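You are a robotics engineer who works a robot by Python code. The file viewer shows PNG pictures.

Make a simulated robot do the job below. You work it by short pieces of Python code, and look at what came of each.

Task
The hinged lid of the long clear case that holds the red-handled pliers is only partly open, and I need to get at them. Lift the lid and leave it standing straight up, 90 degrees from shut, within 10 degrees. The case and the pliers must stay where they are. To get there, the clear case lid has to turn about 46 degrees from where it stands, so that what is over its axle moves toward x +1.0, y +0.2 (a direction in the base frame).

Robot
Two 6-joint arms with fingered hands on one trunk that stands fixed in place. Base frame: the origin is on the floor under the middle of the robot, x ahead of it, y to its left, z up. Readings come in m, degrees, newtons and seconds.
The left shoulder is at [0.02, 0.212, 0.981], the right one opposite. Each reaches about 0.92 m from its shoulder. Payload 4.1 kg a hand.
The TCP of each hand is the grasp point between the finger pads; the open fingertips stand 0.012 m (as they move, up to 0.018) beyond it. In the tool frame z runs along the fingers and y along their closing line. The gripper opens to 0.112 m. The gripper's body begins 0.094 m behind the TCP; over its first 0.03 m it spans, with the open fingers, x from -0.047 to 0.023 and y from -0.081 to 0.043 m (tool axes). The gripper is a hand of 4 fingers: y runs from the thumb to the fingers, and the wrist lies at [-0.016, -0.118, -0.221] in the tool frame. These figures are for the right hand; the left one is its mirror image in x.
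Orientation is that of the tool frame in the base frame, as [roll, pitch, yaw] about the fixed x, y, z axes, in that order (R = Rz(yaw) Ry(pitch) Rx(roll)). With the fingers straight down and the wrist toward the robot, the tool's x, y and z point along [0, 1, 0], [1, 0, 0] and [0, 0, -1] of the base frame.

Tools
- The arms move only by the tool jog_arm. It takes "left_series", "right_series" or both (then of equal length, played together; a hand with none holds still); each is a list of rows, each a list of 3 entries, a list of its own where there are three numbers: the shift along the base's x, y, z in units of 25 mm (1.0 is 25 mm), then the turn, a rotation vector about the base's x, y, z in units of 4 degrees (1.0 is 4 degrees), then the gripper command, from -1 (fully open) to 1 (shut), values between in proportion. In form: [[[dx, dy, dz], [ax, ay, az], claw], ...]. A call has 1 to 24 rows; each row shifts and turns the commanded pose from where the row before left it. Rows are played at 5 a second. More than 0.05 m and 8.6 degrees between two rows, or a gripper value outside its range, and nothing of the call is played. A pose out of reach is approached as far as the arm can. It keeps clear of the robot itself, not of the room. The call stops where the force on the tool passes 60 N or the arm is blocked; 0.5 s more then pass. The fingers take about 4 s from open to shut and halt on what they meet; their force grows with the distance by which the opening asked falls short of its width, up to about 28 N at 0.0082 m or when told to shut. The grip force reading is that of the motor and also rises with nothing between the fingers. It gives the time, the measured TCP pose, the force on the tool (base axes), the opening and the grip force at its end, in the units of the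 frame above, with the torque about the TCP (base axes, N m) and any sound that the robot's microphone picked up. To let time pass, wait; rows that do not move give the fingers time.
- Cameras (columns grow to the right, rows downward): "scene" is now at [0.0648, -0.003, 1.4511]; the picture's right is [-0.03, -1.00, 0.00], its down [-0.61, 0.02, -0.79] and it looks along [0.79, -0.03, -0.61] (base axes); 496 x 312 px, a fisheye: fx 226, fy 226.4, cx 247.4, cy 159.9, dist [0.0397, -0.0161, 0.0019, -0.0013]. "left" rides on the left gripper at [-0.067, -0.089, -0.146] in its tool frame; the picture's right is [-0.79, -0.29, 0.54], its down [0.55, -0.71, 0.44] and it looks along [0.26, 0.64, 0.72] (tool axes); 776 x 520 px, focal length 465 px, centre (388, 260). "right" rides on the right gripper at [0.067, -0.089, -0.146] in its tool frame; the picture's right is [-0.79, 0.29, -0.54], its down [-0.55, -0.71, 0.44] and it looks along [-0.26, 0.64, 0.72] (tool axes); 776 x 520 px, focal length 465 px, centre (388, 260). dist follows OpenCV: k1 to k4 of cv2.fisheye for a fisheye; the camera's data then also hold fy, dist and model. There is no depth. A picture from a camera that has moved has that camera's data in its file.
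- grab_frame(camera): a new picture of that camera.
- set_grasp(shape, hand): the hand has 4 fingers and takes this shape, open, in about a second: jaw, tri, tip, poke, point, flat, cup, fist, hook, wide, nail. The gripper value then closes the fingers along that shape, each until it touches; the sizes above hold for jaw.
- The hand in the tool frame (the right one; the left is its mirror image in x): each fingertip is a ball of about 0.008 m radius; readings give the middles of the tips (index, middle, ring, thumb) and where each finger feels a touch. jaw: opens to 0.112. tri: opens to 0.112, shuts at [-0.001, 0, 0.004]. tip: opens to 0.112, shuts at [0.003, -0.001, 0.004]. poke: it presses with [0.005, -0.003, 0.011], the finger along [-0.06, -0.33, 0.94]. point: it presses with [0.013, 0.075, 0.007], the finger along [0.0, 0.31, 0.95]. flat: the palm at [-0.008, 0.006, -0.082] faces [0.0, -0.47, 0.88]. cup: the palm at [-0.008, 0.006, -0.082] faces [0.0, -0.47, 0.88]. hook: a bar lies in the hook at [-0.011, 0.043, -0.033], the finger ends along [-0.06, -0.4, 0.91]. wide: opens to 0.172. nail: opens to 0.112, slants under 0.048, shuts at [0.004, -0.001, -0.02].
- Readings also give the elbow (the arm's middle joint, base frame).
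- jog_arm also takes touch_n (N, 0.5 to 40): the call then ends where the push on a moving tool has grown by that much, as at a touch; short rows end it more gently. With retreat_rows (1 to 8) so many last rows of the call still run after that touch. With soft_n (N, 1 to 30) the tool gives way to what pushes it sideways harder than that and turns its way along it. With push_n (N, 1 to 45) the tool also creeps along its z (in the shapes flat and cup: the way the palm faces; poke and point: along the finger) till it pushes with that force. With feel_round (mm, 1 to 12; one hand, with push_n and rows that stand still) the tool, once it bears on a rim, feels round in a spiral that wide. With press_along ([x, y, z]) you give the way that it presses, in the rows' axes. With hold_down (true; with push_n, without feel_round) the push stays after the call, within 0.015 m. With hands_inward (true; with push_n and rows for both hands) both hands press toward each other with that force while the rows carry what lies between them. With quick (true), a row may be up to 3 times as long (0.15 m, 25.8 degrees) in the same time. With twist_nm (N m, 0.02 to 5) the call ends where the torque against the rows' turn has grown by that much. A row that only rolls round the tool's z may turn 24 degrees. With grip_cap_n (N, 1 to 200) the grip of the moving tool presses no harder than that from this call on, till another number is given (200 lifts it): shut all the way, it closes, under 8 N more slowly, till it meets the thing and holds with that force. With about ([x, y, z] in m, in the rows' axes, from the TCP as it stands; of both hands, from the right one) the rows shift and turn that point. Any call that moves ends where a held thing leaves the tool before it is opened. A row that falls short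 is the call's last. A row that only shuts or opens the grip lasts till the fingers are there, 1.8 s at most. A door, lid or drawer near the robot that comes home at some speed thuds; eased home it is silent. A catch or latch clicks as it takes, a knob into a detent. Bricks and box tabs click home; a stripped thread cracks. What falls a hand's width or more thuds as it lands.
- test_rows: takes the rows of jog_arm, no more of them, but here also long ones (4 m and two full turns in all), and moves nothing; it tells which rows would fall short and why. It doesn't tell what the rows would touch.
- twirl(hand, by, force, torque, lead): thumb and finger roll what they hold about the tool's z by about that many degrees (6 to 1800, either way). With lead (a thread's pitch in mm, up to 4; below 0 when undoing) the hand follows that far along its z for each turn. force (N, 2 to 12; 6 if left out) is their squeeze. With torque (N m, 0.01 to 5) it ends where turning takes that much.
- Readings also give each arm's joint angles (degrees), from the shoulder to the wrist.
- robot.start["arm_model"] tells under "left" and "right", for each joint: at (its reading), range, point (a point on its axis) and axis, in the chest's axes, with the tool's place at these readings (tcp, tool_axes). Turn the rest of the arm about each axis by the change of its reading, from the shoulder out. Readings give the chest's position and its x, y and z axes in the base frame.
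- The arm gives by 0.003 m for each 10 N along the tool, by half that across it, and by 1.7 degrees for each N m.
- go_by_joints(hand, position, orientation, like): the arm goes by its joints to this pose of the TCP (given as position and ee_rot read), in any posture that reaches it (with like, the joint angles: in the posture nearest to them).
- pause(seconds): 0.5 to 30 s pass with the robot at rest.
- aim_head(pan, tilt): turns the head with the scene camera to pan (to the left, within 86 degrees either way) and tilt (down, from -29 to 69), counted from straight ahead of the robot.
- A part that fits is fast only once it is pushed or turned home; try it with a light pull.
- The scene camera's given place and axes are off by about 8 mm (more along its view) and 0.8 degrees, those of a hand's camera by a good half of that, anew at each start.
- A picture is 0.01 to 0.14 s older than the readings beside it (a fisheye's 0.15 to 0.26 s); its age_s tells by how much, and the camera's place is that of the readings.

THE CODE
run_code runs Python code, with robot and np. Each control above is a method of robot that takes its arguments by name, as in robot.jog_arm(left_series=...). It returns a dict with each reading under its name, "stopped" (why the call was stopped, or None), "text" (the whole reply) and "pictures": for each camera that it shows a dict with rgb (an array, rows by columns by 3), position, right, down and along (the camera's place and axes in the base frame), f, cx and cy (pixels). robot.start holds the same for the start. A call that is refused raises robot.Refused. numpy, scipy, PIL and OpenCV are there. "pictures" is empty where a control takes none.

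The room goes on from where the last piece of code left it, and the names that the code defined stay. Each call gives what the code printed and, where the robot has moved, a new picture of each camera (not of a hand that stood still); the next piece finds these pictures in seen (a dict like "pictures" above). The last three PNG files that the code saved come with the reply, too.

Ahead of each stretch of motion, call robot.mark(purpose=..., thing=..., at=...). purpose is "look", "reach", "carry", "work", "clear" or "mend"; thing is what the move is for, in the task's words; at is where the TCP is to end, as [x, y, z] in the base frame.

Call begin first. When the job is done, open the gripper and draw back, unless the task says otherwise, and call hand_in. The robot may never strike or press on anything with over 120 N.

Request:
begin()

```text
The code runs in /workdir/runs/start0.
t: 0.0
left_position: [0.4572, 0.2129, 1.0394]
left_ee_rot: [179.9, 0.1, 90.0]
left_wrist_force: [0.1, -0.2, 0.1]
left_moment: [0.0, 0.0, -0.03]
left_opening: 0.1114
left_grasp_force: 0.1
left_shape: jaw
left_fingertips: [[-0.0119, 0.0632, 0.0039], [0.0115, 0.0635, 0.0043], [0.0342, 0.0646, -0.0001], [0.0004, -0.0637, 0.001]]
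left_joint angles: [-20.3, 2.1, 0.0, 125.4, -56.4, 33.9, 56.7]
left_elbow: [0.067, 0.3222, 1.3346]
right_position: [0.5918, -0.2403, 1.0079]
right_ee_rot: [179.9, 0.0, 90.0]
right_wrist_force: [-0.6, 0.3, -0.6]
right_moment: [-0.03, -0.01, 0.0]
right_opening: 0.1118
right_grasp_force: 0.0
right_shape: jaw
right_fingertips: [[0.0121, 0.0627, 0.0037], [-0.0107, 0.0645, 0.0042], [-0.0343, 0.0637, 0.0001], [0.0003, -0.0641, 0.0025]]
right_joint angles: [-10.6, 21.9, 0.0, 100.9, -48.4, 30.5, 40.7]
right_elbow: [0.1901, -0.2943, 1.3012]
chest position: [0.0, 0.0001, 0.9812]
chest axes: [[1.0, 0.0, 0.0], [0.0, 1.0, 0.0], [0.0, 0.0, 1.0]]
head pan, tilt: [-1.9, 37.6]
at 0 s; pictures: scene, right, left
```

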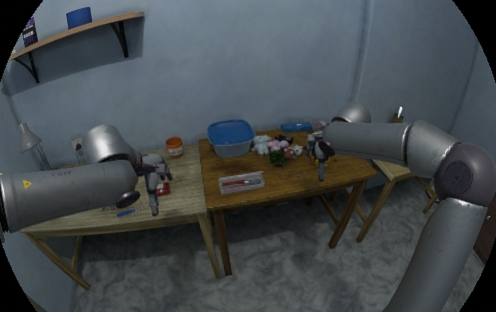

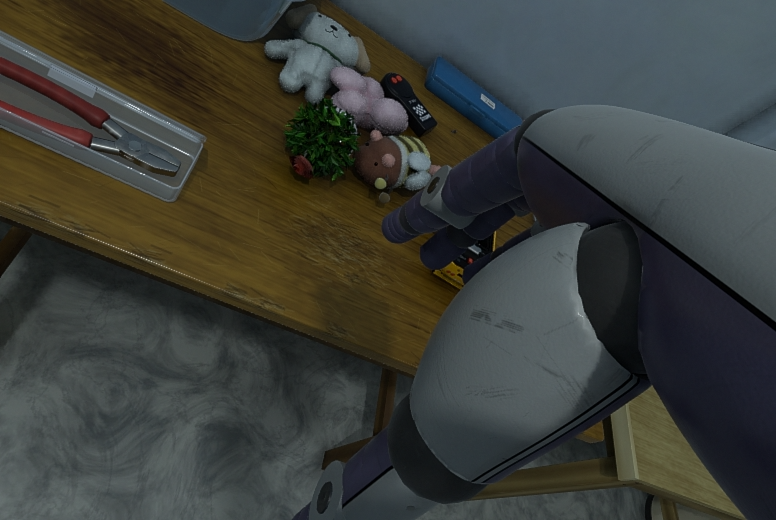

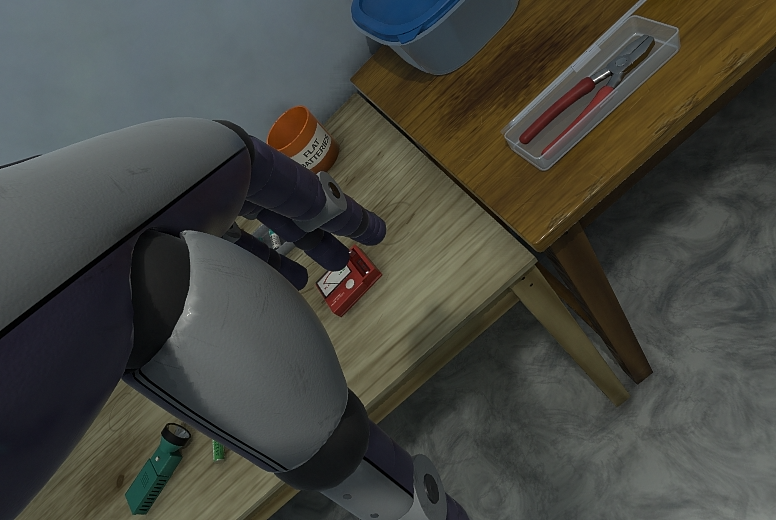

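```python
from PIL import Image
import cv2
P=robot.start['pictures']
for k,v in P.items():
    print(k,{a:b for a,b in v.items() if a!='rgb'})
print({k:v for k,v in robot.start.items() if k not in('pictures','text')})
def crop(p,box,s,name):
    im=Image.fromarray(p['rgb']).crop(box); im=im.resize((im.width*s,im.height*s),Image.BICUBIC); im.save(name)
crop(P['scene'],(195,150,295,215),10,'a.png')
crop(P['left'],(480,0,720,190),5,'b.png')
crop(P['right'],(0,10,240,220),5,'c.png')
```

```text
scene {'position': array([ 0.0648, -0.003 ,  1.4511]), 'right': array([-0.0326, -0.9995,  0.    ]), 'down': array([-0.6104,  0.0199, -0.7919]), 'along': array([ 0.7915, -0.0258, -0.6107]), 'f': 226.0, 'cx': 247.4, 'cy': 159.9, 'fy': 226.4, 'dist': array([ 0.0397, -0.0161,  0.0019, -0.0013]), 'model': 'fisheye', 'age_s': 0.213}
right {'position': array([ 0.5017, -0.1741,  1.1552]), 'right': array([ 0.2871, -0.7919,  0.539 ]), 'down': array([-0.7099, -0.5536, -0.4354]), 'along': array([ 0.6432, -0.2576, -0.7212]), 'f': 465.1, 'cx': 388.0, 'cy': 260.0, 'age_s': 0.024}
left {'position': array([0.3671, 0.1461, 1.1877]), 'right': array([-0.2848, -0.7925, -0.5393]), 'down': array([-0.7106,  0.5521, -0.4361]), 'along': array([ 0.6434,  0.2591, -0.7204]), 'f': 465.1, 'cx': 388.0, 'cy': 260.0, 'age_s': 0.036}
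{'stopped': None, 't': 0.0, 'left_position': [0.4572, 0.2129, 1.0394], 'left_ee_rot': [179.9, 0.1, 90.0], 'left_wrist_force': [0.1, -0.2, 0.1], 'left_moment': [0.0, 0.0, -0.03], 'left_opening': 0.1114, 'left_grasp_force': 0.1, 'left_shape': 'jaw', 'left_fingertips': [[-0.0119, 0.0632, 0.0039], [0.0115, 0.0635, 0.0043], [0.0342, 0.0646, -0.0001], [0.0004, -0.0637, 0.001]], 'left_joint angles': [-20.3, 2.1, 0.0, 125.4, -56.4, 33.9, 56.7], 'left_elbow': [0.067, 0.3222, 1.3346], 'right_position': [0.5918, -0.2403, 1.0079], 'right_ee_rot': [179.9, 0.0, 90.0], 'right_wrist_force': [-0.6, 0.3, -0.6], 'right_moment': [-0.03, -0.01, 0.0], 'right_opening': 0.1118, 'right_grasp_force': 0.0, 'right_shape': 'jaw', 'right_fingertips': [[0.0121, 0.0627, 0.0037], [-0.0107, 0.0645, 0.0042], [-0.0343, 0.0637, 0.0001], [0.0003, -0.0641, 0.0025]], 'right_joint angles': [-10.6, 21.9, 0.0, 100.9, -48.4, 30.5, 40.7], 'right_elbow': [0.1901, -0.2943, 1.3012], 'chest position': [0.0, 0.0001, 0.9812], 'chest axes': [[1.0, 0.0, 0.0], [0.0, 1.0, 0.0], [0.0, 0.0, 1.0]], 'head pan, tilt': [-1.9, 37.6], 'arm_model': {'left': {'at': [-20.26, 2.13, 0.0, 125.44, -56.43, 33.91, 56.72], 'range': [[-129.0, 129.0], [-84.0, 118.0], [0.0, 0.0], [2.0, 147.0], [-164.0, 164.0], [-115.0, 115.0], [-172.0, 172.0]], 'point': [[0.02, 0.1566, -0.1514], [0.02, 0.2119, 0.0], [0.0239, 0.2488, 0.1053], [0.067, 0.3227, 0.3541], [0.1546, 0.2834, 0.3408], [0.3384, 0.2286, 0.2809], [0.3805, 0.2286, 0.225]], 'axis': [[0.0, 0.3429, 0.9394], [0.3463, 0.8812, -0.3217], [0.0, 0.0, 0.0], [0.3463, 0.8812, -0.3217], [-0.7436, 0.4669, 0.4786], [0.6681, 0.5485, 0.5029], [-0.6017, 0.0005, 0.7988]], 'slides': [False, False, False, False, False, False, False], 'tcp': [0.4565, 0.212, 0.0595], 'tool_axes': [[0.0005, 1.0, -0.0003], [1.0, -0.0005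, -0.0002], [-0.0002, -0.0003, -1.0]]}, 'right': {'at': [-10.61, 21.9, 0.0, 100.93, -48.43, 30.52, 40.71], 'range': [[-129.0, 129.0], [-84.0, 118.0], [0.0, 0.0], [2.0, 147.0], [-164.0, 164.0], [-115.0, 115.0], [-172.0, 172.0]], 'point': [[0.02, -0.1566, -0.1514], [0.02, -0.2119, 0.0], [0.0609, -0.2402, 0.1], [0.1896, -0.2958, 0.3226], [0.2832, -0.2731, 0.3115], [0.4735, -0.2573, 0.2489], [0.5156, -0.2573, 0.193]], 'axis': [[0.0, 0.3429, -0.9394], [-0.1841, 0.9233, 0.337], [0.0, 0.0, 0.0], [-0.1841, 0.9233, 0.337], [0.8259, 0.3313, -0.4563], [-0.5209, 0.758, -0.3925], [0.6018, 0.0, -0.7986]], 'slides': [False, False, False, False, False, False, False], 'tcp': [0.5917, -0.2408, 0.0276], 'tool_axes': [[-0.0001, 1.0, 0.0], [1.0, 0.0001, 0.0], [0.0, 0.0, -1.0]]}}}
at 0 s; pictures: a.png, b.png, c.png
```

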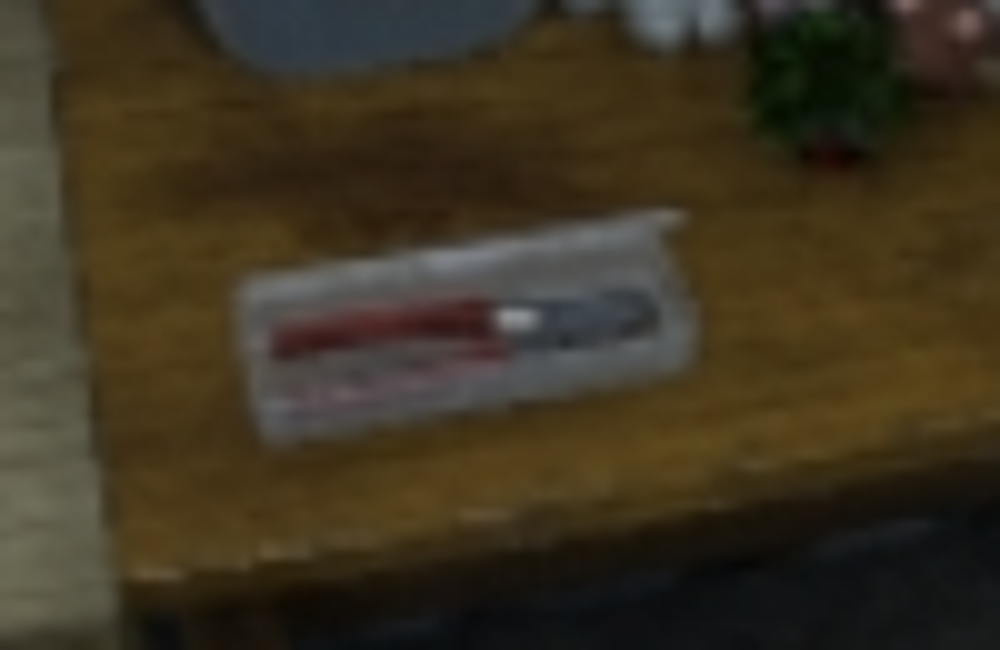

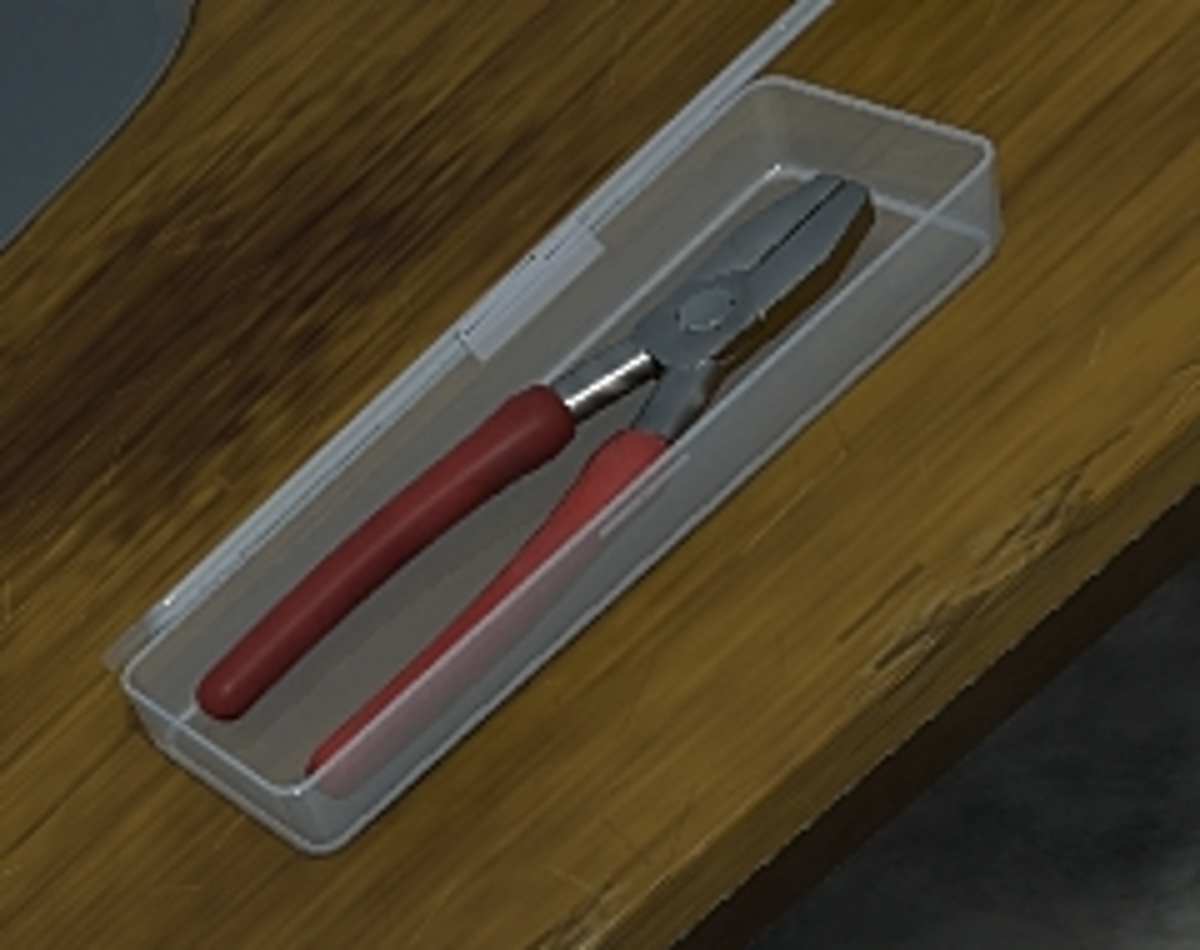

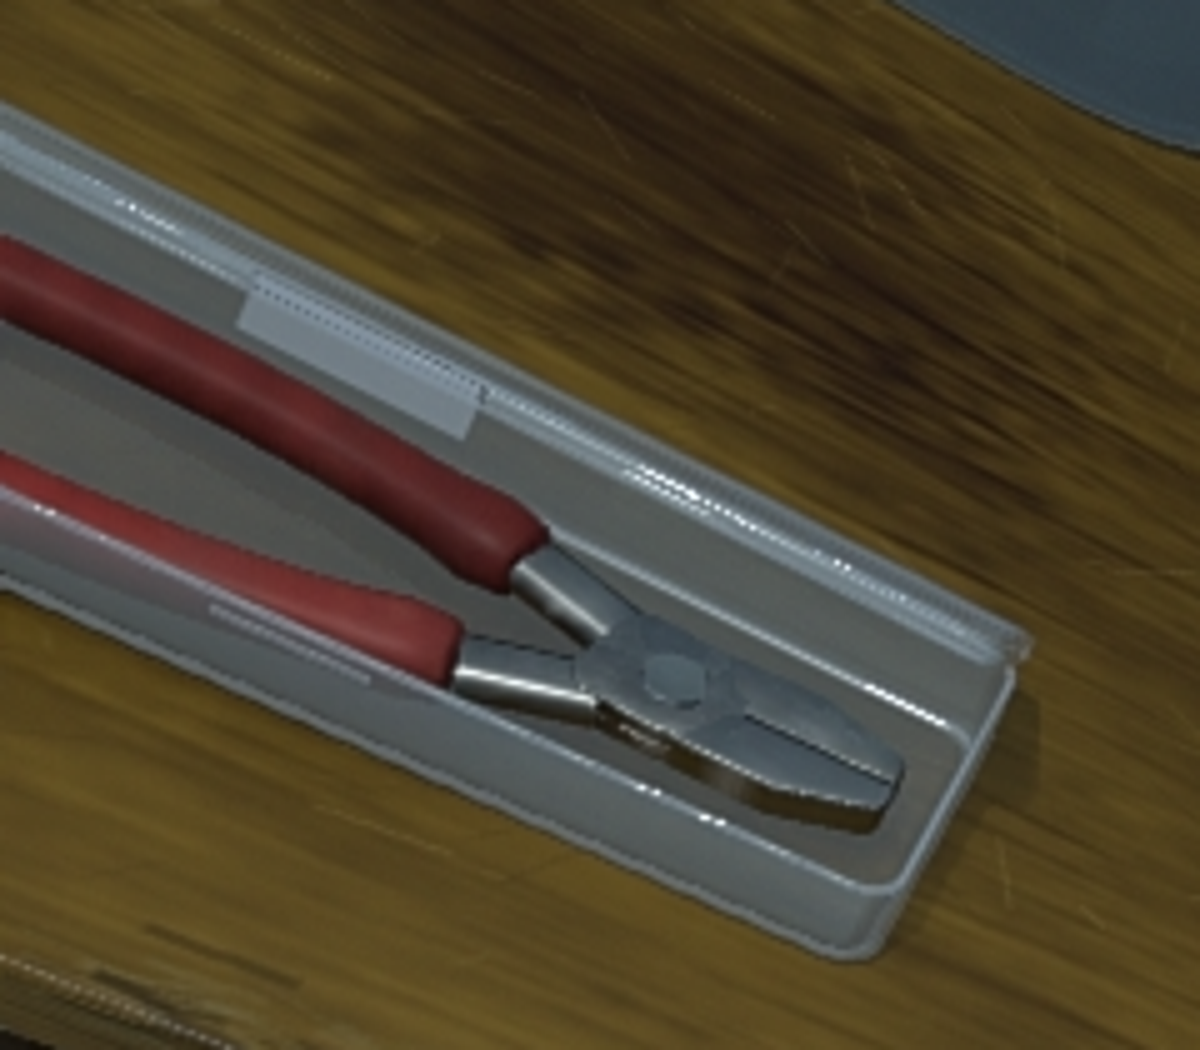

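```python
def ray(p,u,v):
    if p.get('model')=='fisheye':
        K=np.array([[p['f'],0,p['cx']],[0,p['fy'],p['cy']],[0,0,1]])
        x,y=cv2.fisheye.undistortPoints(np.array([[[u,v]]],float),K,np.array(p['dist']))[0,0]
    else:
        x,y=(u-p['cx'])/p['f'],(v-p['cy'])/p['f']
    d=x*np.array(p['right'])+y*np.array(p['down'])+np.array(p['along'])
    return np.array(p['position']),d/np.linalg.norm(d)
def proj(p,X):
    X=np.atleast_2d(X)-p['position']
    c=np.stack([X@p['right'],X@p['down'],X@p['along']],1)
    if p.get('model')=='fisheye':
        K=np.array([[p['f'],0,p['cx']],[0,p['fy'],p['cy']],[0,0,1]])
        return cv2.fisheye.distortPoints((c[:,:2]/c[:,2:])[None].copy(),K,np.array(p['dist']))[0]
    return c[:,:2]/c[:,2:]*p['f']+[p['cx'],p['cy']]
def tri(rs):
    A=np.zeros((3,3));b=np.zeros(3)
    for o,d in rs:
        M=np.eye(3)-np.outer(d,d);A+=M;b+=M@o
    X=np.linalg.solve(A,b)
    return X,[round(float(np.linalg.norm(np.cross(X-o,d))),4) for o,d in rs]
np.set_printoptions(precision=4,suppress=True)
L=lambda u,v:ray(P['left'],480+u/5-.5,v/5-.5)
R=lambda u,v:ray(P['right'],u/5-.5,10+v/5-.5)
S=lambda u,v:ray(P['scene'],195+u/10-.5,150+v/10-.5)
for n,l,r in [('tabBL',(482,362),(238,326)),('tabBR',(607,250),(465,440)),('tabTL',(460,335),(255,280)),('tabTR',(580,218),(485,392)),('FRtop',(990,140),(880,890)),('FRbot',(995,245),(860,958)),('BRtop',(770,78),(1010,675)),('rivet',(705,308),(675,678)),('tip',(843,180),(897,785)),('catchL',(600,535),(210,607)),('catchR',(690,455),(372,681)),('handle',(565,402),(520,565))]:
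    X,e=tri([L(*l),R(*r)]);print(n,X,e,(proj(P['scene'],X)[0]+.5-[195,150])*10)
```

```text
tabBL [0.7483 0.013  0.8311] [0.0005, 0.0005] [435.1165 286.1399]
tabBR [ 0.7541 -0.0178  0.8307] [0.0, 0.0] [510.3373 275.7086]
tabTL [0.7526 0.0139 0.8368] [0.0003, 0.0003] [432.605  268.7303]
tabTR [ 0.7592 -0.0168  0.837 ] [0.0002, 0.0002] [507.4031 255.9392]
FRtop [ 0.7561 -0.0962  0.7894] [0.001, 0.001] [695.669  340.6711]
FRbot [ 0.7596 -0.0962  0.7604] [0.0001, 0.0001] [691.4945 383.4962]
BRtop [ 0.8148 -0.0863  0.787 ] [0.0003, 0.0003] [661.5069 253.8312]
rivet [ 0.7778 -0.0445  0.7773] [0.0003, 0.0003] [571.0796 329.3799]
tip [ 0.7871 -0.083   0.7751] [0.0004, 0.0004] [657.6715 316.2162]
catchL [0.7347 0.0066 0.7833] [0.0005, 0.0005] [453.7099 392.3569]
catchR [ 0.7392 -0.0168  0.7831] [0.0002, 0.0002] [509.3938 383.9654]
handle [ 0.7819 -0.0127  0.7746] [0.0005, 0.0005] [497.5295 329.0178]
at 0 s; pictures: none, as the robot has not moved
```

```python
def onz(r,z):
    o,d=r;return o+d*(z-o[2])/d[2]
for n,l,z in [('FLtop',(290,797),.788),('BLtop',(122,682),.788),('FLbot',(320,855),.76),('BLbot',(160,745),.76),('front1',(400,697),.788),('front2',(900,232),.788),('left1',(160,713),.788),('left2',(260,782),.788),('right1',(820,88),.788),('right2',(950,127),.788),('back1',(720,113),.788),('back2',(620,207),.788)]:
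    print(n,onz(L(*l),z))
def avg(cam,n=6):
    fr=[robot.grab_frame(camera=cam)['pictures'][cam] for _ in range(n)]
    p=dict(fr[-1]);p['rgb']=np.mean([f['rgb'].astype(float) for f in fr],0).round().astype(np.uint8);return p
P0={c:avg(c,3) for c in('left','right','scene')}
def crop(p,box,s,name,g=1.5,pts=None,lines=None):
    im=Image.fromarray(np.clip(p['rgb']*g,0,255).astype(np.uint8)).crop(box); im=im.resize((im.width*s,im.height*s),Image.BICUBIC)
    a=np.array(im)
    f=lambda X:((proj(p,X)+.5-box[:2])*s)
    if pts is not None:
        for q in f(pts): cv2.circle(a,tuple(int(x) for x in q),3,(0,255,0),-1)
    if lines is not None:
        for l in lines: cv2.polylines(a,[f(np.array(l)).astype(np.int32)],False,(255,255,0),1,cv2.LINE_AA)
    Image.fromarray(a).save(name)
crop(P0['left'],(490,100,570,180),12,'a.png')
crop(P0['left'],(560,0,690,90),9,'b.png')
crop(P0['right'],(140,110,220,210),11,'c.png')
```

```text
FLtop [0.7205 0.0882 0.788 ]
BLtop [0.7796 0.0997 0.788 ]
FLbot [0.7258 0.0874 0.76  ]
BLbot [0.783  0.0989 0.76  ]
front1 [0.726  0.0584 0.788 ]
front2 [ 0.7523 -0.0731  0.788 ]
left1 [0.7641 0.0976 0.788 ]
left2 [0.729  0.0909 0.788 ]
right1 [ 0.8018 -0.0893  0.788 ]
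right2 [ 0.7687 -0.0956  0.788 ]
back1 [ 0.8147 -0.0742  0.788 ]
back2 [ 0.8093 -0.0463  0.788 ]
at 0 s; pictures: a.png, b.png, c.png
```

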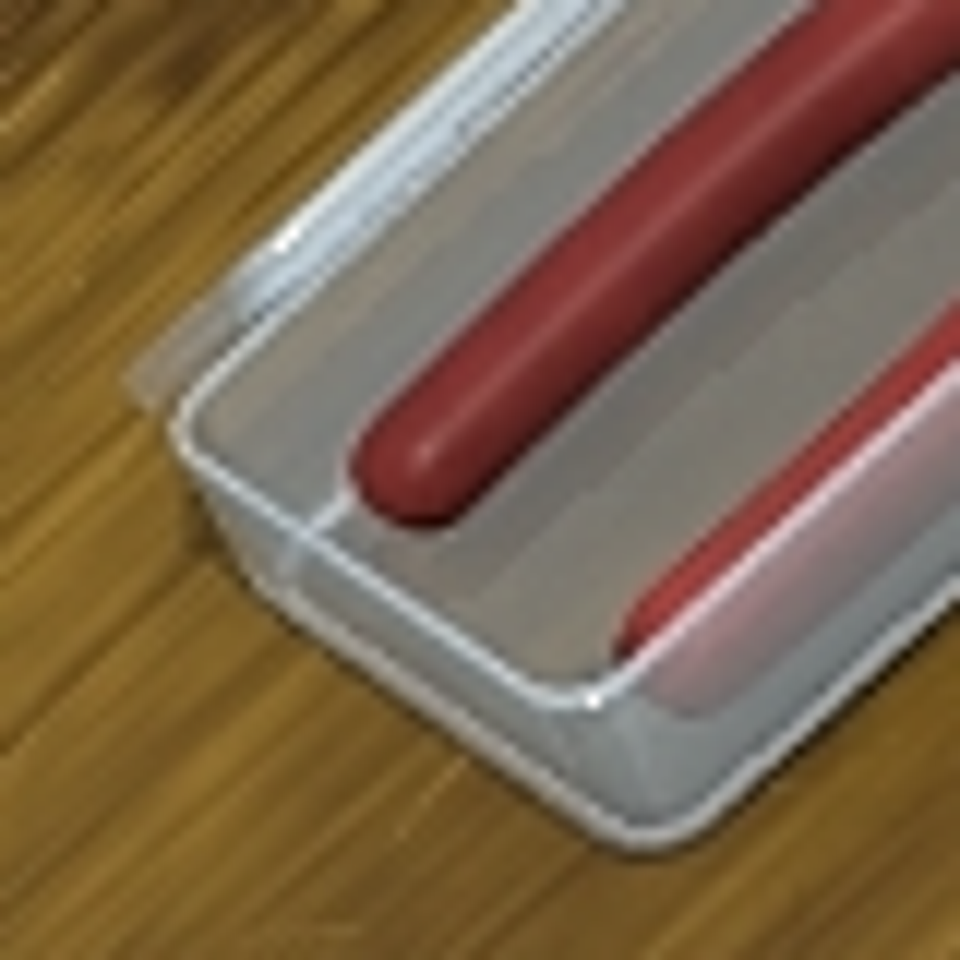

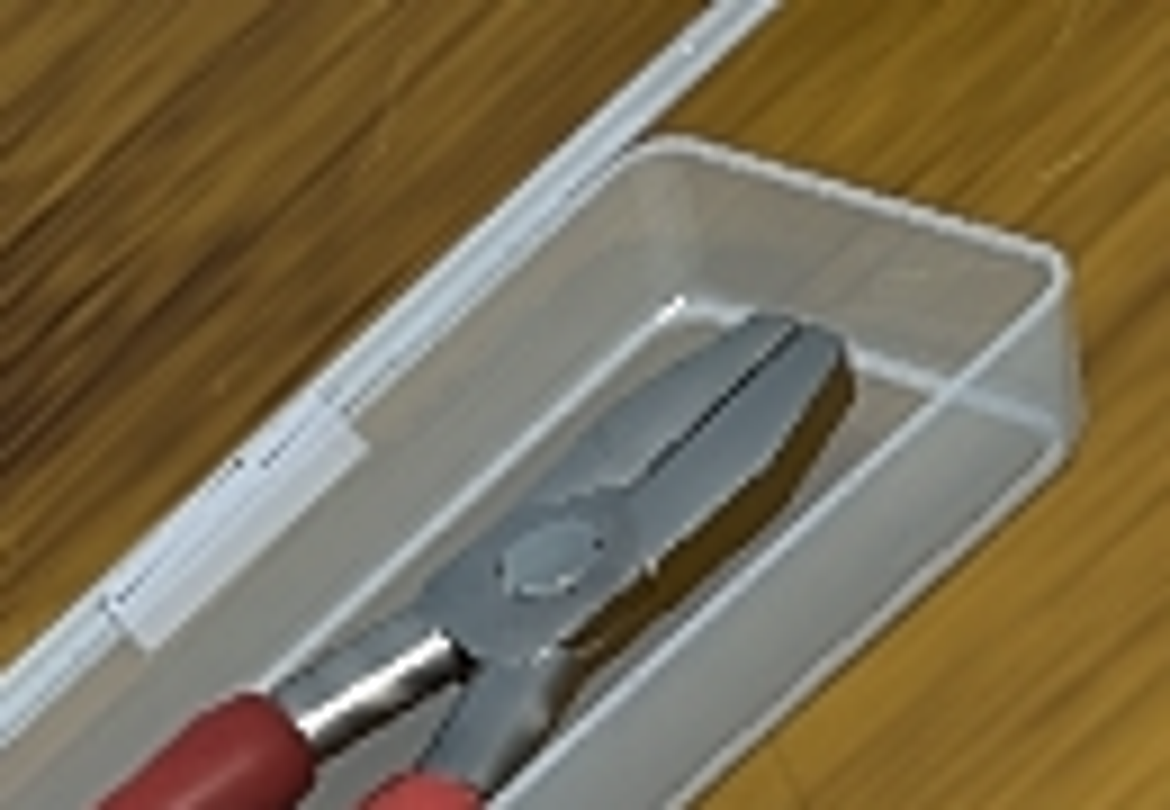

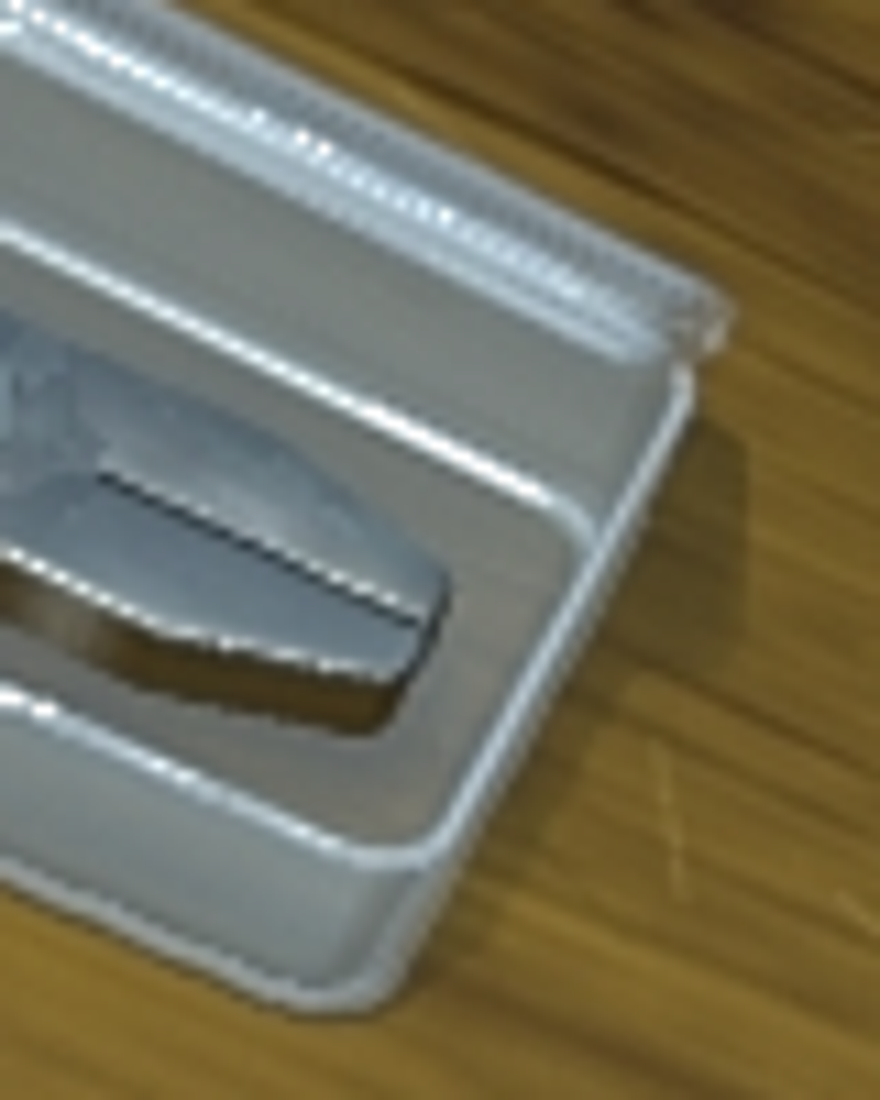

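```python
from scipy.spatial.transform import Rotation as Rot
yaw=np.radians(11.3)
U=np.array([np.cos(yaw),np.sin(yaw),0]);V=np.array([-np.sin(yaw),np.cos(yaw),0]);Z=np.array([0,0,1.])
C=lambda u,v,z:u*U+v*V+z*Z
toC=lambda X:np.array([X@U,X@V,X[2]])
HU,HZ=0.7865,0.789
VL,VR,VM=-0.0535,-0.2455,-0.1495
def lidpt(th,r,v,n=0):
    t=np.radians(th);return C(HU-r*np.cos(t)+n*np.sin(t),v,HZ+r*np.sin(t)+n*np.cos(t))
def model(th):
    ls=[[C(.7234,VL,z),C(.7234,VR,z),C(.7843,VR,z),C(.7843,VL,z),C(.7234,VL,z)] for z in(.788,)]
    ls.append([lidpt(th,0.001,VL,.002),lidpt(th,.065,VL,.002),lidpt(th,.065,VR,.002),lidpt(th,.001,VR,.002)])
    ls.append([lidpt(th,.066,VM+.0157,.003),lidpt(th,.0655,VM+.0157,-.005),lidpt(th,.0655,VM-.0157,-.005),lidpt(th,.066,VM-.0157,.003)])
    return ls
crop(P0['scene'],(195,150,295,215),10,'a.png',lines=model(44))
crop(P0['left'],(480,0,720,190),5,'b.png',lines=model(44))
crop(P0['right'],(0,10,240,220),5,'c.png',lines=model(44))
print('table edge',toC(onz(ray(P['left'],545,246),.76)),toC(onz(ray(P['right'],200,287),.76)))
print('tub',toC(onz(ray(P['left'],445,75),.76)),'plant',toC(onz(ray(P['right'],287,140),.80)))
def Rtool(tilt):
    t=np.radians(tilt)
    return np.stack([V,U*np.cos(t)+Z*np.sin(t),U*np.sin(t)-Z*np.cos(t)],1)
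Rg=Rtool(35)
tipT=np.array([0.013,0.075,0.007])-0.008*np.array([0,.31,.95])
VC=VM-0.032
pre=lidpt(44,0.10,VC,-0.02)-Rg@tipT
ins=lidpt(44,0.055,VC,-0.016)-Rg@tipT
end=lidpt(90,0.05,VC,-0.008)-Rg@tipT
print(pre,ins,end)
p0=np.array(robot.start['right_position']);R0=Rot.from_euler('xyz',robot.start['right_ee_rot'],degrees=True)
rv=(Rot.from_matrix(Rg)*R0.inv()).as_rotvec(degrees=True)
rows=[[list((pre-p0)/.025),list(rv/4),-1],[list((ins-pre)/.025),[0,0,0],-1],[list((end-ins)/.025),[0,0,0],-1]]
print(robot.test_rows(right_series=rows)['text'])
for n,q in [('wrist',[-.016,-.118,-.221]),('cam',[.067,-.089,-.146]),('corner',[0,-.057,-.013]),('fist',[0,0,-.013])]:
    print(n,toC(ins+Rg@q))
```

```text
table edge [0.6544 0.0059 0.76  ] [ 0.6556 -0.2959  0.76  ]
tub [ 0.9904 -0.0899  0.76  ] plant [ 0.8299 -0.3148  0.8   ]
[ 0.6673 -0.065   0.802 ] [ 0.7018 -0.0581  0.7736] [ 0.7436 -0.0498  0.7969]
right hand would fall short: row 1, 2, 3 (row 1: joint 4 at its end (1 is at the shoulder); short by 0.129 m and 17.0 degrees; another posture of the arm reaches the last pose)
right fingertips at the last pose, as now bent (base frame): [[0.794, -0.028, 0.83], [0.799, -0.05, 0.831], [0.802, -0.073, 0.834], [0.693, -0.06, 0.759]]
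wrist [ 0.4533 -0.2105  0.887 ]
cam [ 0.5201 -0.1275  0.8422]
corner [ 0.6226 -0.1945  0.7516]
fist [ 0.6693 -0.1945  0.7843]
at 0 s; pictures: scene, a.png, b.png, c.png
```

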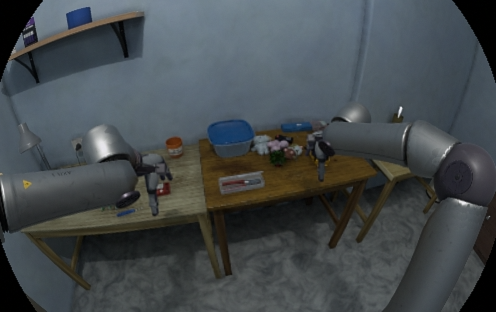

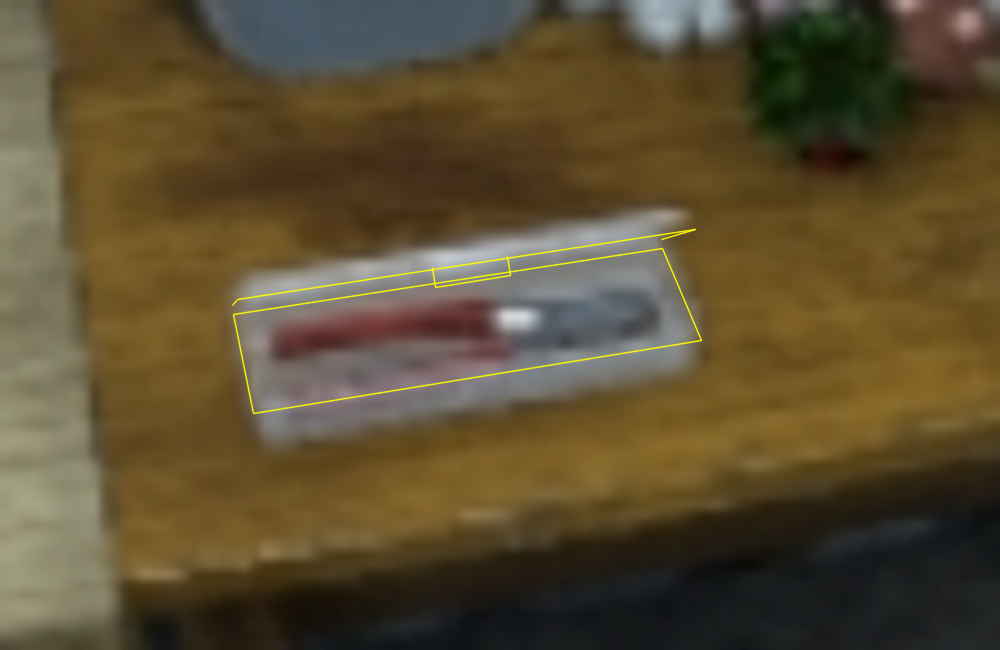

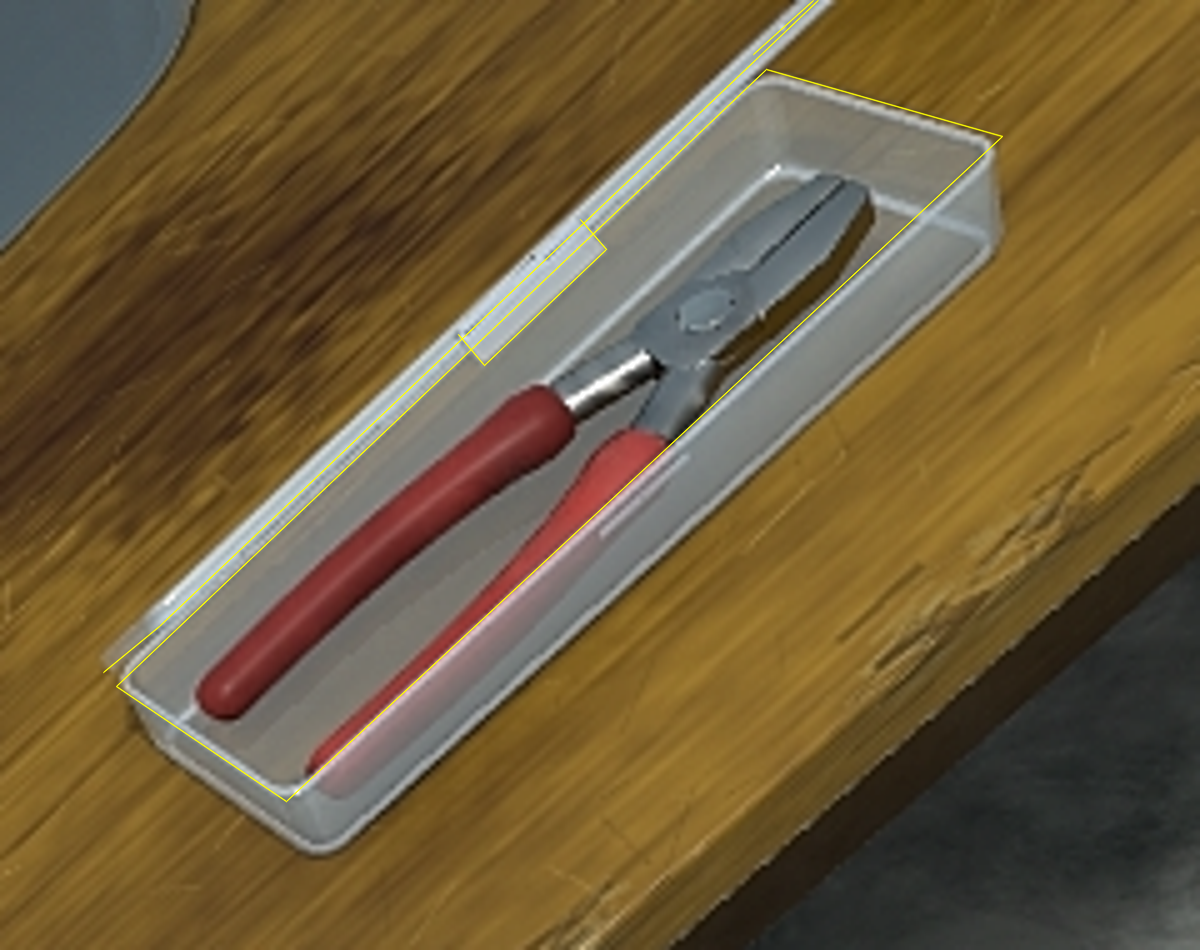

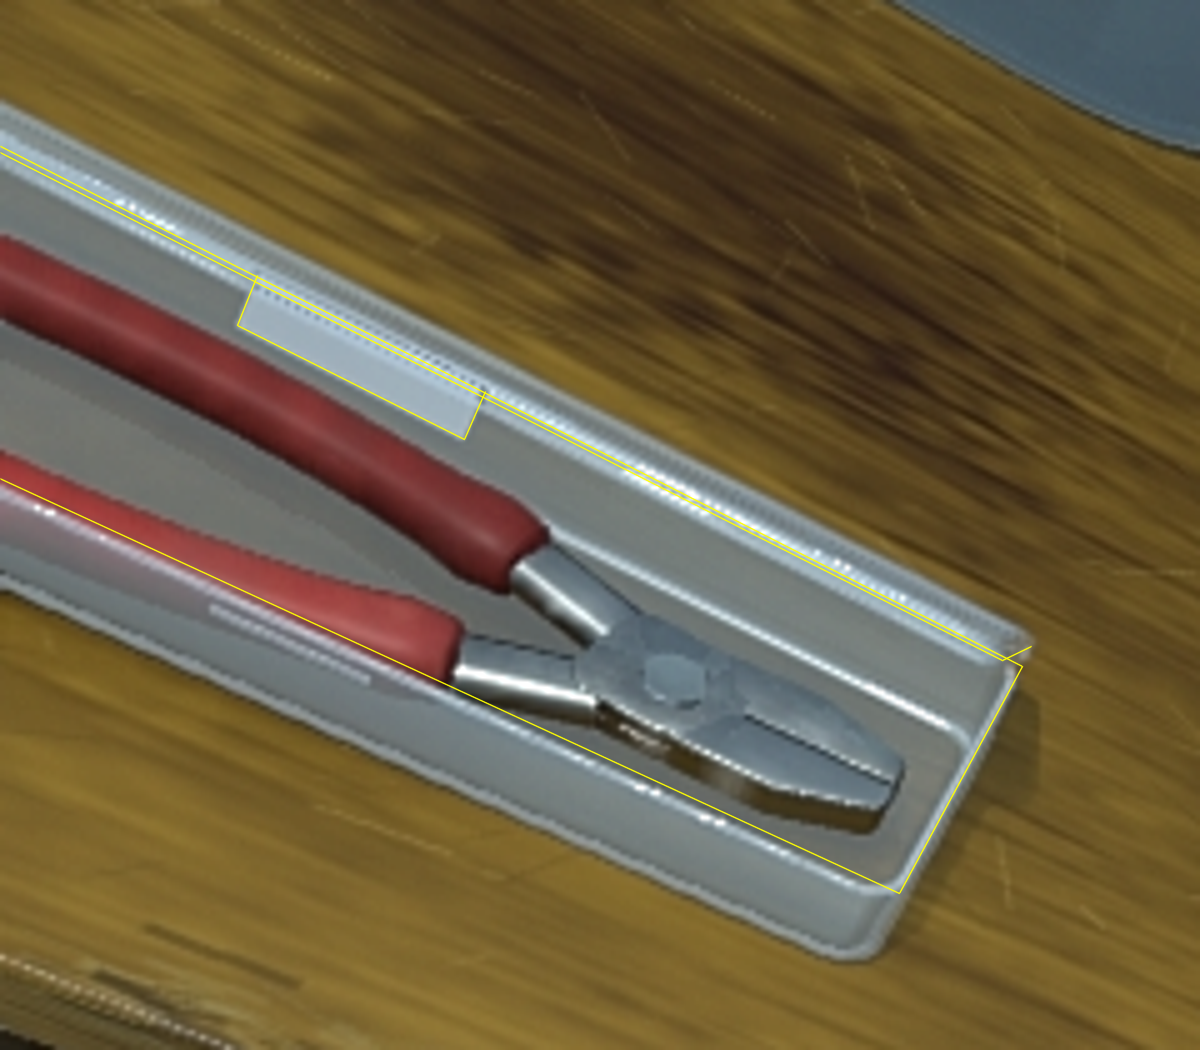

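```python
from scipy.optimize import least_squares
AM=robot.start['arm_model'];CH=np.array(robot.start['chest position'])
def fk(h,q,pts=False):
    m=AM[h];Rr=np.eye(3);t=np.zeros(3);J=[]
    for i in range(7):
        a=np.array(m['axis'][i]);p=np.array(m['point'][i])
        J.append(Rr@p+t+CH)
        if np.linalg.norm(a)<.5: continue
        Ri=Rot.from_rotvec(a/np.linalg.norm(a)*np.radians(q[i]-m['at'][i])).as_matrix()
        t=t+Rr@(p-Ri@p);Rr=Rr@Ri
    out=(Rr@m['tcp']+t+CH,Rr@np.array(m['tool_axes']).T)
    return out+(np.array(J),) if pts else out
def ik(h,p,Rm,q0):
    idx=[0,1,3,4,5,6]
    def f(x):
        q=np.zeros(7);q[idx]=x;a,b=fk(h,q)
        return np.r_[a-p,0.2*Rot.from_matrix(b@Rm.T).as_rotvec()]
    s=least_squares(f,np.array(q0)[idx],method='lm');q=np.zeros(7);q[idx]=s.x;return q,np.linalg.norm(s.fun)
def trace(h,p0,R0,p1,R1,q,n=20,show=True):
    rv=Rot.from_matrix(R1@R0.T).as_rotvec();Q=[]
    for s in np.linspace(0,1,n+1)[1:]:
        q,e=ik(h,p0+s*(p1-p0),Rot.from_rotvec(rv*s).as_matrix()@R0,q);Q.append(q)
        if show: print(round(s,2),q.round(1),round(e,4))
    return np.array(Q)
q0=np.array(AM['right']['at'])
Q=trace('right',p0,R0.as_matrix(),pre,Rg,q0)
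print(fk('right',Q[-1],True)[2])
```

```text
0.05 [-10.   22.1   0.  104.9 -56.5  25.9  48.6] 0.0
0.1 [ -9.   22.5   0.  108.4 -66.8  22.   58.3] 0.0
0.15 [ -7.4  23.    0.  111.6 -80.4  18.6  70.9] 0.0
0.2 [ -5.4  23.8   0.  113.7 -96.7  16.3  85.6] 0.0
0.25 [  -3.3   25.     0.   114.7 -113.3   15.1  100.4] 0.0
0.3 [  -1.6   26.3    0.   114.8 -128.3   15.   113.8] 0.0
0.35 [  -0.5   27.9    0.   114.5 -140.7   15.9  124.9] 0.0
0.4 [   0.2   29.6    0.   114.2 -150.6   17.5  133.8] 0.0
0.45 [   0.5   31.3    0.   113.9 -158.2   19.7  140.7] 0.0
0.5 [   0.7   33.2    0.   113.8 -163.9   22.5  145.8] 0.0
0.55 [   0.7   35.2    0.   113.8 -168.4   25.6  149.7] 0.0
0.6 [   0.8   37.2    0.   113.7 -171.8   28.9  152.6] 0.0
0.65 [   0.7   39.4    0.   113.6 -174.5   32.3  154.7] 0.0
0.7 [   0.7   41.7    0.   113.5 -176.7   35.7  156.3] 0.0
0.75 [   0.6   44.     0.   113.2 -178.6   39.2  157.5] 0.0
0.8 [   0.6   46.5    0.   112.7 -180.2   42.6  158.5] 0.0
0.85 [   0.6   49.     0.   112.  -181.7   45.9  159.2] 0.0
0.9 [   0.5   51.6    0.   111.2 -183.    49.1  159.7] 0.0
0.95 [   0.5   54.2    0.   110.1 -184.2   52.1  160.1] 0.0
1.0 [   0.4   56.9    0.   108.8 -185.3   55.   160.3] 0.0
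[[ 0.02   -0.1565  0.8298]
 [ 0.02   -0.2118  0.9812]
 [ 0.1135 -0.2334  1.0383]
 [ 0.3515 -0.2735  1.1429]
 [ 0.409  -0.2472  1.0693]
 [ 0.4511 -0.125   0.9154]
 [ 0.5164 -0.112   0.8938]]
at 0 s; pictures: none, as the robot has not moved
```

```python
Rg=Rtool(32)
pre=lidpt(44,0.12,VC,-0.018)-Rg@tipT
ins=lidpt(44,0.055,VC,-0.015)-Rg@tipT
end=lidpt(90,0.05,VC,-0.008)-Rg@tipT
qp,e=ik('right',pre,Rg,[0,55,0,108,-5,-50,-20]);print(qp,e,pre)
for s in np.linspace(0,1,11):
    a,b,J=fk('right',q0+s*(qp-q0),True)
    print(round(s,1),'tip',toC(a+b@tipT),'tcp',toC(a),'thumb',toC(a+b@[0,-.057,-.05]),'cam',a+b@[.067,-.089,-.146],'wrist',J[5])
Q=trace('right',pre,Rg,ins,Rg,qp,3);Q=trace('right',ins,Rg,end,Rg,Q[-1],3)
```

```text
[-17.1219  52.4769   0.     108.9453  17.288  -48.5661 -27.44  ] 3.3496877482183455e-16 [ 0.6525 -0.068   0.8205]
0.0 tip [ 0.6067 -0.3534  1.0094] tcp [ 0.5331 -0.352   1.0088] thumb [ 0.4772 -0.3408  1.0588] cam [ 0.5027 -0.1737  1.1548] wrist [ 0.4735 -0.2572  1.2301]
0.1 tip [ 0.6236 -0.3028  0.987 ] tcp [ 0.5504 -0.31    0.9837] thumb [ 0.4921 -0.3093  1.0322] cam [ 0.5021 -0.1522  1.1325] wrist [ 0.4821 -0.2444  1.2002]
0.2 tip [ 0.6378 -0.2582  0.9701] tcp [ 0.5658 -0.2718  0.9624] thumb [ 0.5055 -0.2799  1.0077] cam [ 0.5013 -0.1326  1.11  ] wrist [ 0.4879 -0.2312  1.17  ]
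0.3 tip [ 0.6502 -0.2209  0.9571] tcp [ 0.5799 -0.2388  0.9441] thumb [ 0.5177 -0.2534  0.9849] cam [ 0.5004 -0.1146  1.0871] wrist [ 0.491  -0.2178  1.1397]
0.4 tip [ 0.6616 -0.1917  0.9462] tcp [ 0.5931 -0.2117  0.9276] thumb [ 0.5289 -0.2305  0.9632] cam [ 0.4995 -0.098   1.0632] wrist [ 0.4913 -0.2042  1.1096]
0.5 tip [ 0.6718 -0.171   0.9359] tcp [ 0.6053 -0.1914  0.9117] thumb [ 0.5389 -0.2119  0.9421] cam [ 0.4987 -0.0826  1.0383] wrist [ 0.4891 -0.1907  1.0799]
0.6 tip [ 0.6808 -0.1587  0.9248] tcp [ 0.616  -0.1782  0.8957] thumb [ 0.5474 -0.1982  0.9209] cam [ 0.4978 -0.0685  1.0123] wrist [ 0.4842 -0.1772  1.0509]
0.7 tip [ 0.6878 -0.1543  0.9118] tcp [ 0.6245 -0.1723  0.8786] thumb [ 0.5537 -0.1896  0.8994] cam [ 0.4968 -0.056   0.985 ] wrist [ 0.4769 -0.164   1.0228]
0.8 tip [ 0.692  -0.1572  0.8965] tcp [ 0.6299 -0.1734  0.8603] thumb [ 0.5571 -0.1863  0.8774] cam [ 0.4953 -0.0454  0.9567] wrist [ 0.4674 -0.1512  0.9957]
0.9 tip [ 0.6922 -0.1667  0.8789] tcp [ 0.6309 -0.1811  0.8407] thumb [ 0.5567 -0.188   0.855 ] cam [ 0.493  -0.0373  0.9273] wrist [ 0.4558 -0.1387  0.9699]
1.0 tip [ 0.6877 -0.1815  0.8594] tcp [ 0.6265 -0.1945  0.8205] thumb [ 0.5517 -0.1945  0.8327] cam [ 0.4894 -0.0322  0.8971] wrist [ 0.4424 -0.1268  0.9455]
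0.33 [-16.3  55.5   0.  104.8  16.6 -47.4 -27.5] 0.0
0.67 [-15.5  58.5   0.  100.5  15.9 -46.1 -27.7] 0.0
1.0 [-14.8  61.5   0.   95.9  15.4 -44.5 -27.9] 0.0
0.33 [-14.9  61.8   0.   92.2  16.6 -41.2 -29.4] 0.0
0.67 [-15.   62.1   0.   88.3  18.1 -37.8 -31.1] 0.0
1.0 [-15.1  62.7   0.   84.1  19.9 -34.4 -33.2] 0.0
at 0 s; pictures: none, as the robot has not moved
```

```python
robot.mark(purpose='reach',thing='lid of the clear case',at=[float(x) for x in pre])
r=robot.set_grasp(shape='point',hand='right');print(r['right_fingertips'],r['right_opening'])
eul=Rot.from_matrix(Rg).as_euler('xyz',degrees=True)
r=robot.go_by_joints(hand='right',position=[float(x) for x in pre],orientation=[float(x) for x in eul],like=[float(x) for x in qp])
print(r['text'],eul)
```

```text
[[0.0133, 0.0753, -0.0023], [-0.0113, -0.0229, -0.0463], [-0.0271, -0.0265, -0.0482], [0.0197, 0.0357, -0.0294]] 0.0002
t: 3.8
left_position: [0.4572, 0.2128, 1.0394]
left_ee_rot: [179.9, 0.1, 90.0]
left_wrist_force: [0.2, 0.5, 0.2]
left_moment: [-0.01, 0.02, 0.01]
left_opening: 0.1114
left_grasp_force: 0.0
left_shape: jaw
left_fingertips: [[-0.0119, 0.0632, 0.0039], [0.0115, 0.0635, 0.0043], [0.0342, 0.0646, -0.0001], [0.0004, -0.0637, 0.001]]
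left_joint angles: [-20.3, 2.1, 0.0, 125.4, -56.4, 33.9, 56.7]
left_elbow: [0.067, 0.3222, 1.3346]
right_position: [0.6521, -0.0679, 0.8192]
right_ee_rot: [148.0, -0.2, 101.3]
right_wrist_force: [0.6, 0.3, -0.7]
right_moment: [0.0, -0.01, -0.01]
right_opening: 0.0002
right_grasp_force: 0.1
right_shape: point
right_fingertips: [[0.0134, 0.073, -0.0011], [-0.0109, -0.0245, -0.0493], [-0.0269, -0.0272, -0.0559], [0.0188, 0.0331, -0.0295]]
right_joint angles: [-17.1, 52.4, 0.0, 109.1, 17.3, -48.6, -27.3]
right_elbow: [0.3232, -0.1919, 1.2003]
chest position: [0.0, 0.0001, 0.9812]
chest axes: [[1.0, 0.0, 0.0], [0.0, 1.0, 0.0], [0.0, 0.0, 1.0]]
head pan, tilt: [-1.9, 37.6] [148.    0.  101.3]
at 4 s; pictures: scene, right
```

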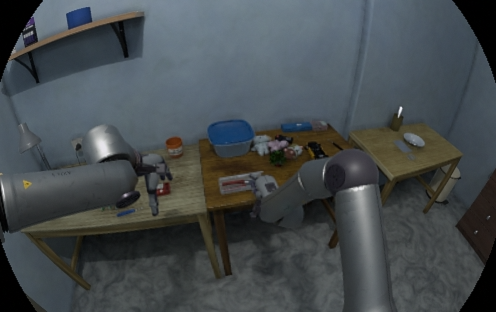

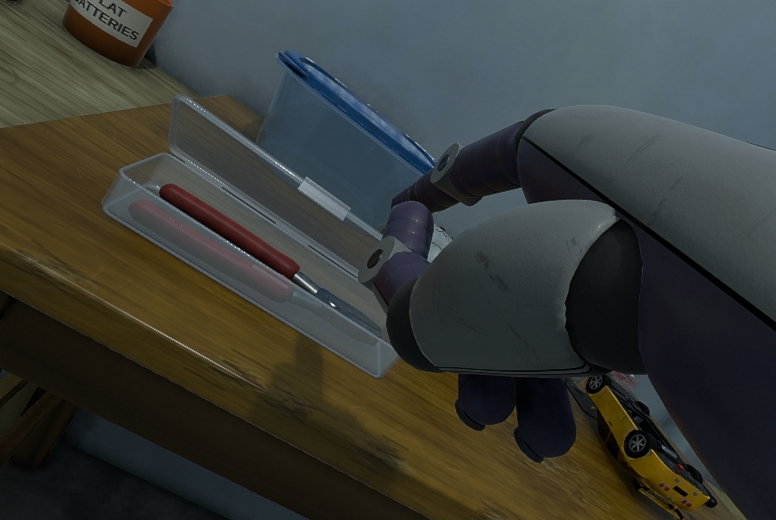

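```python
P1={c:avg(c,2) for c in('left','right')}
def pose(r,h='right'):
    return np.array(r[h+'_position']),Rot.from_euler('xyz',r[h+'_ee_rot'],degrees=True).as_matrix()
r=robot.grab_frame(camera='scene')
print(r.keys())
last=r if 'right_position' in r else None
```

```text
dict_keys(['stopped', 'text', 'taken', 'pictures'])
at 4 s; pictures: none, as the robot has not moved
```

```python
pc=np.array([0.6521,-0.0679,0.8192]);Rc=Rot.from_euler('xyz',[148,-.2,101.3],degrees=True).as_matrix()
ft=np.array([[0.0134, 0.073, -0.0011], [-0.0109, -0.0245, -0.0493], [-0.0269, -0.0272, -0.0559], [0.0188, 0.0331, -0.0295]])
if last: pc,Rc=pose(last);ft=np.array(last['right_fingertips']);print(pc,ft)
T=pc+ft@Rc.T
print([toC(t) for t in T])
crop(P1['right'],(90,70,470,400),3,'a.png',lines=model(44),pts=T)
crop(P1['left'],(470,0,776,300),3,'b.png',lines=model(44),pts=T)
crop(P1['right'],(95,85,275,235),6,'c.png')
```

```text
[array([ 0.6875, -0.1811,  0.8589]), array([ 0.5793, -0.2054,  0.848 ]), array([ 0.5735, -0.2214,  0.8521]), array([ 0.6386, -0.1757,  0.8618])]
at 4 s; pictures: a.png, b.png, c.png
```

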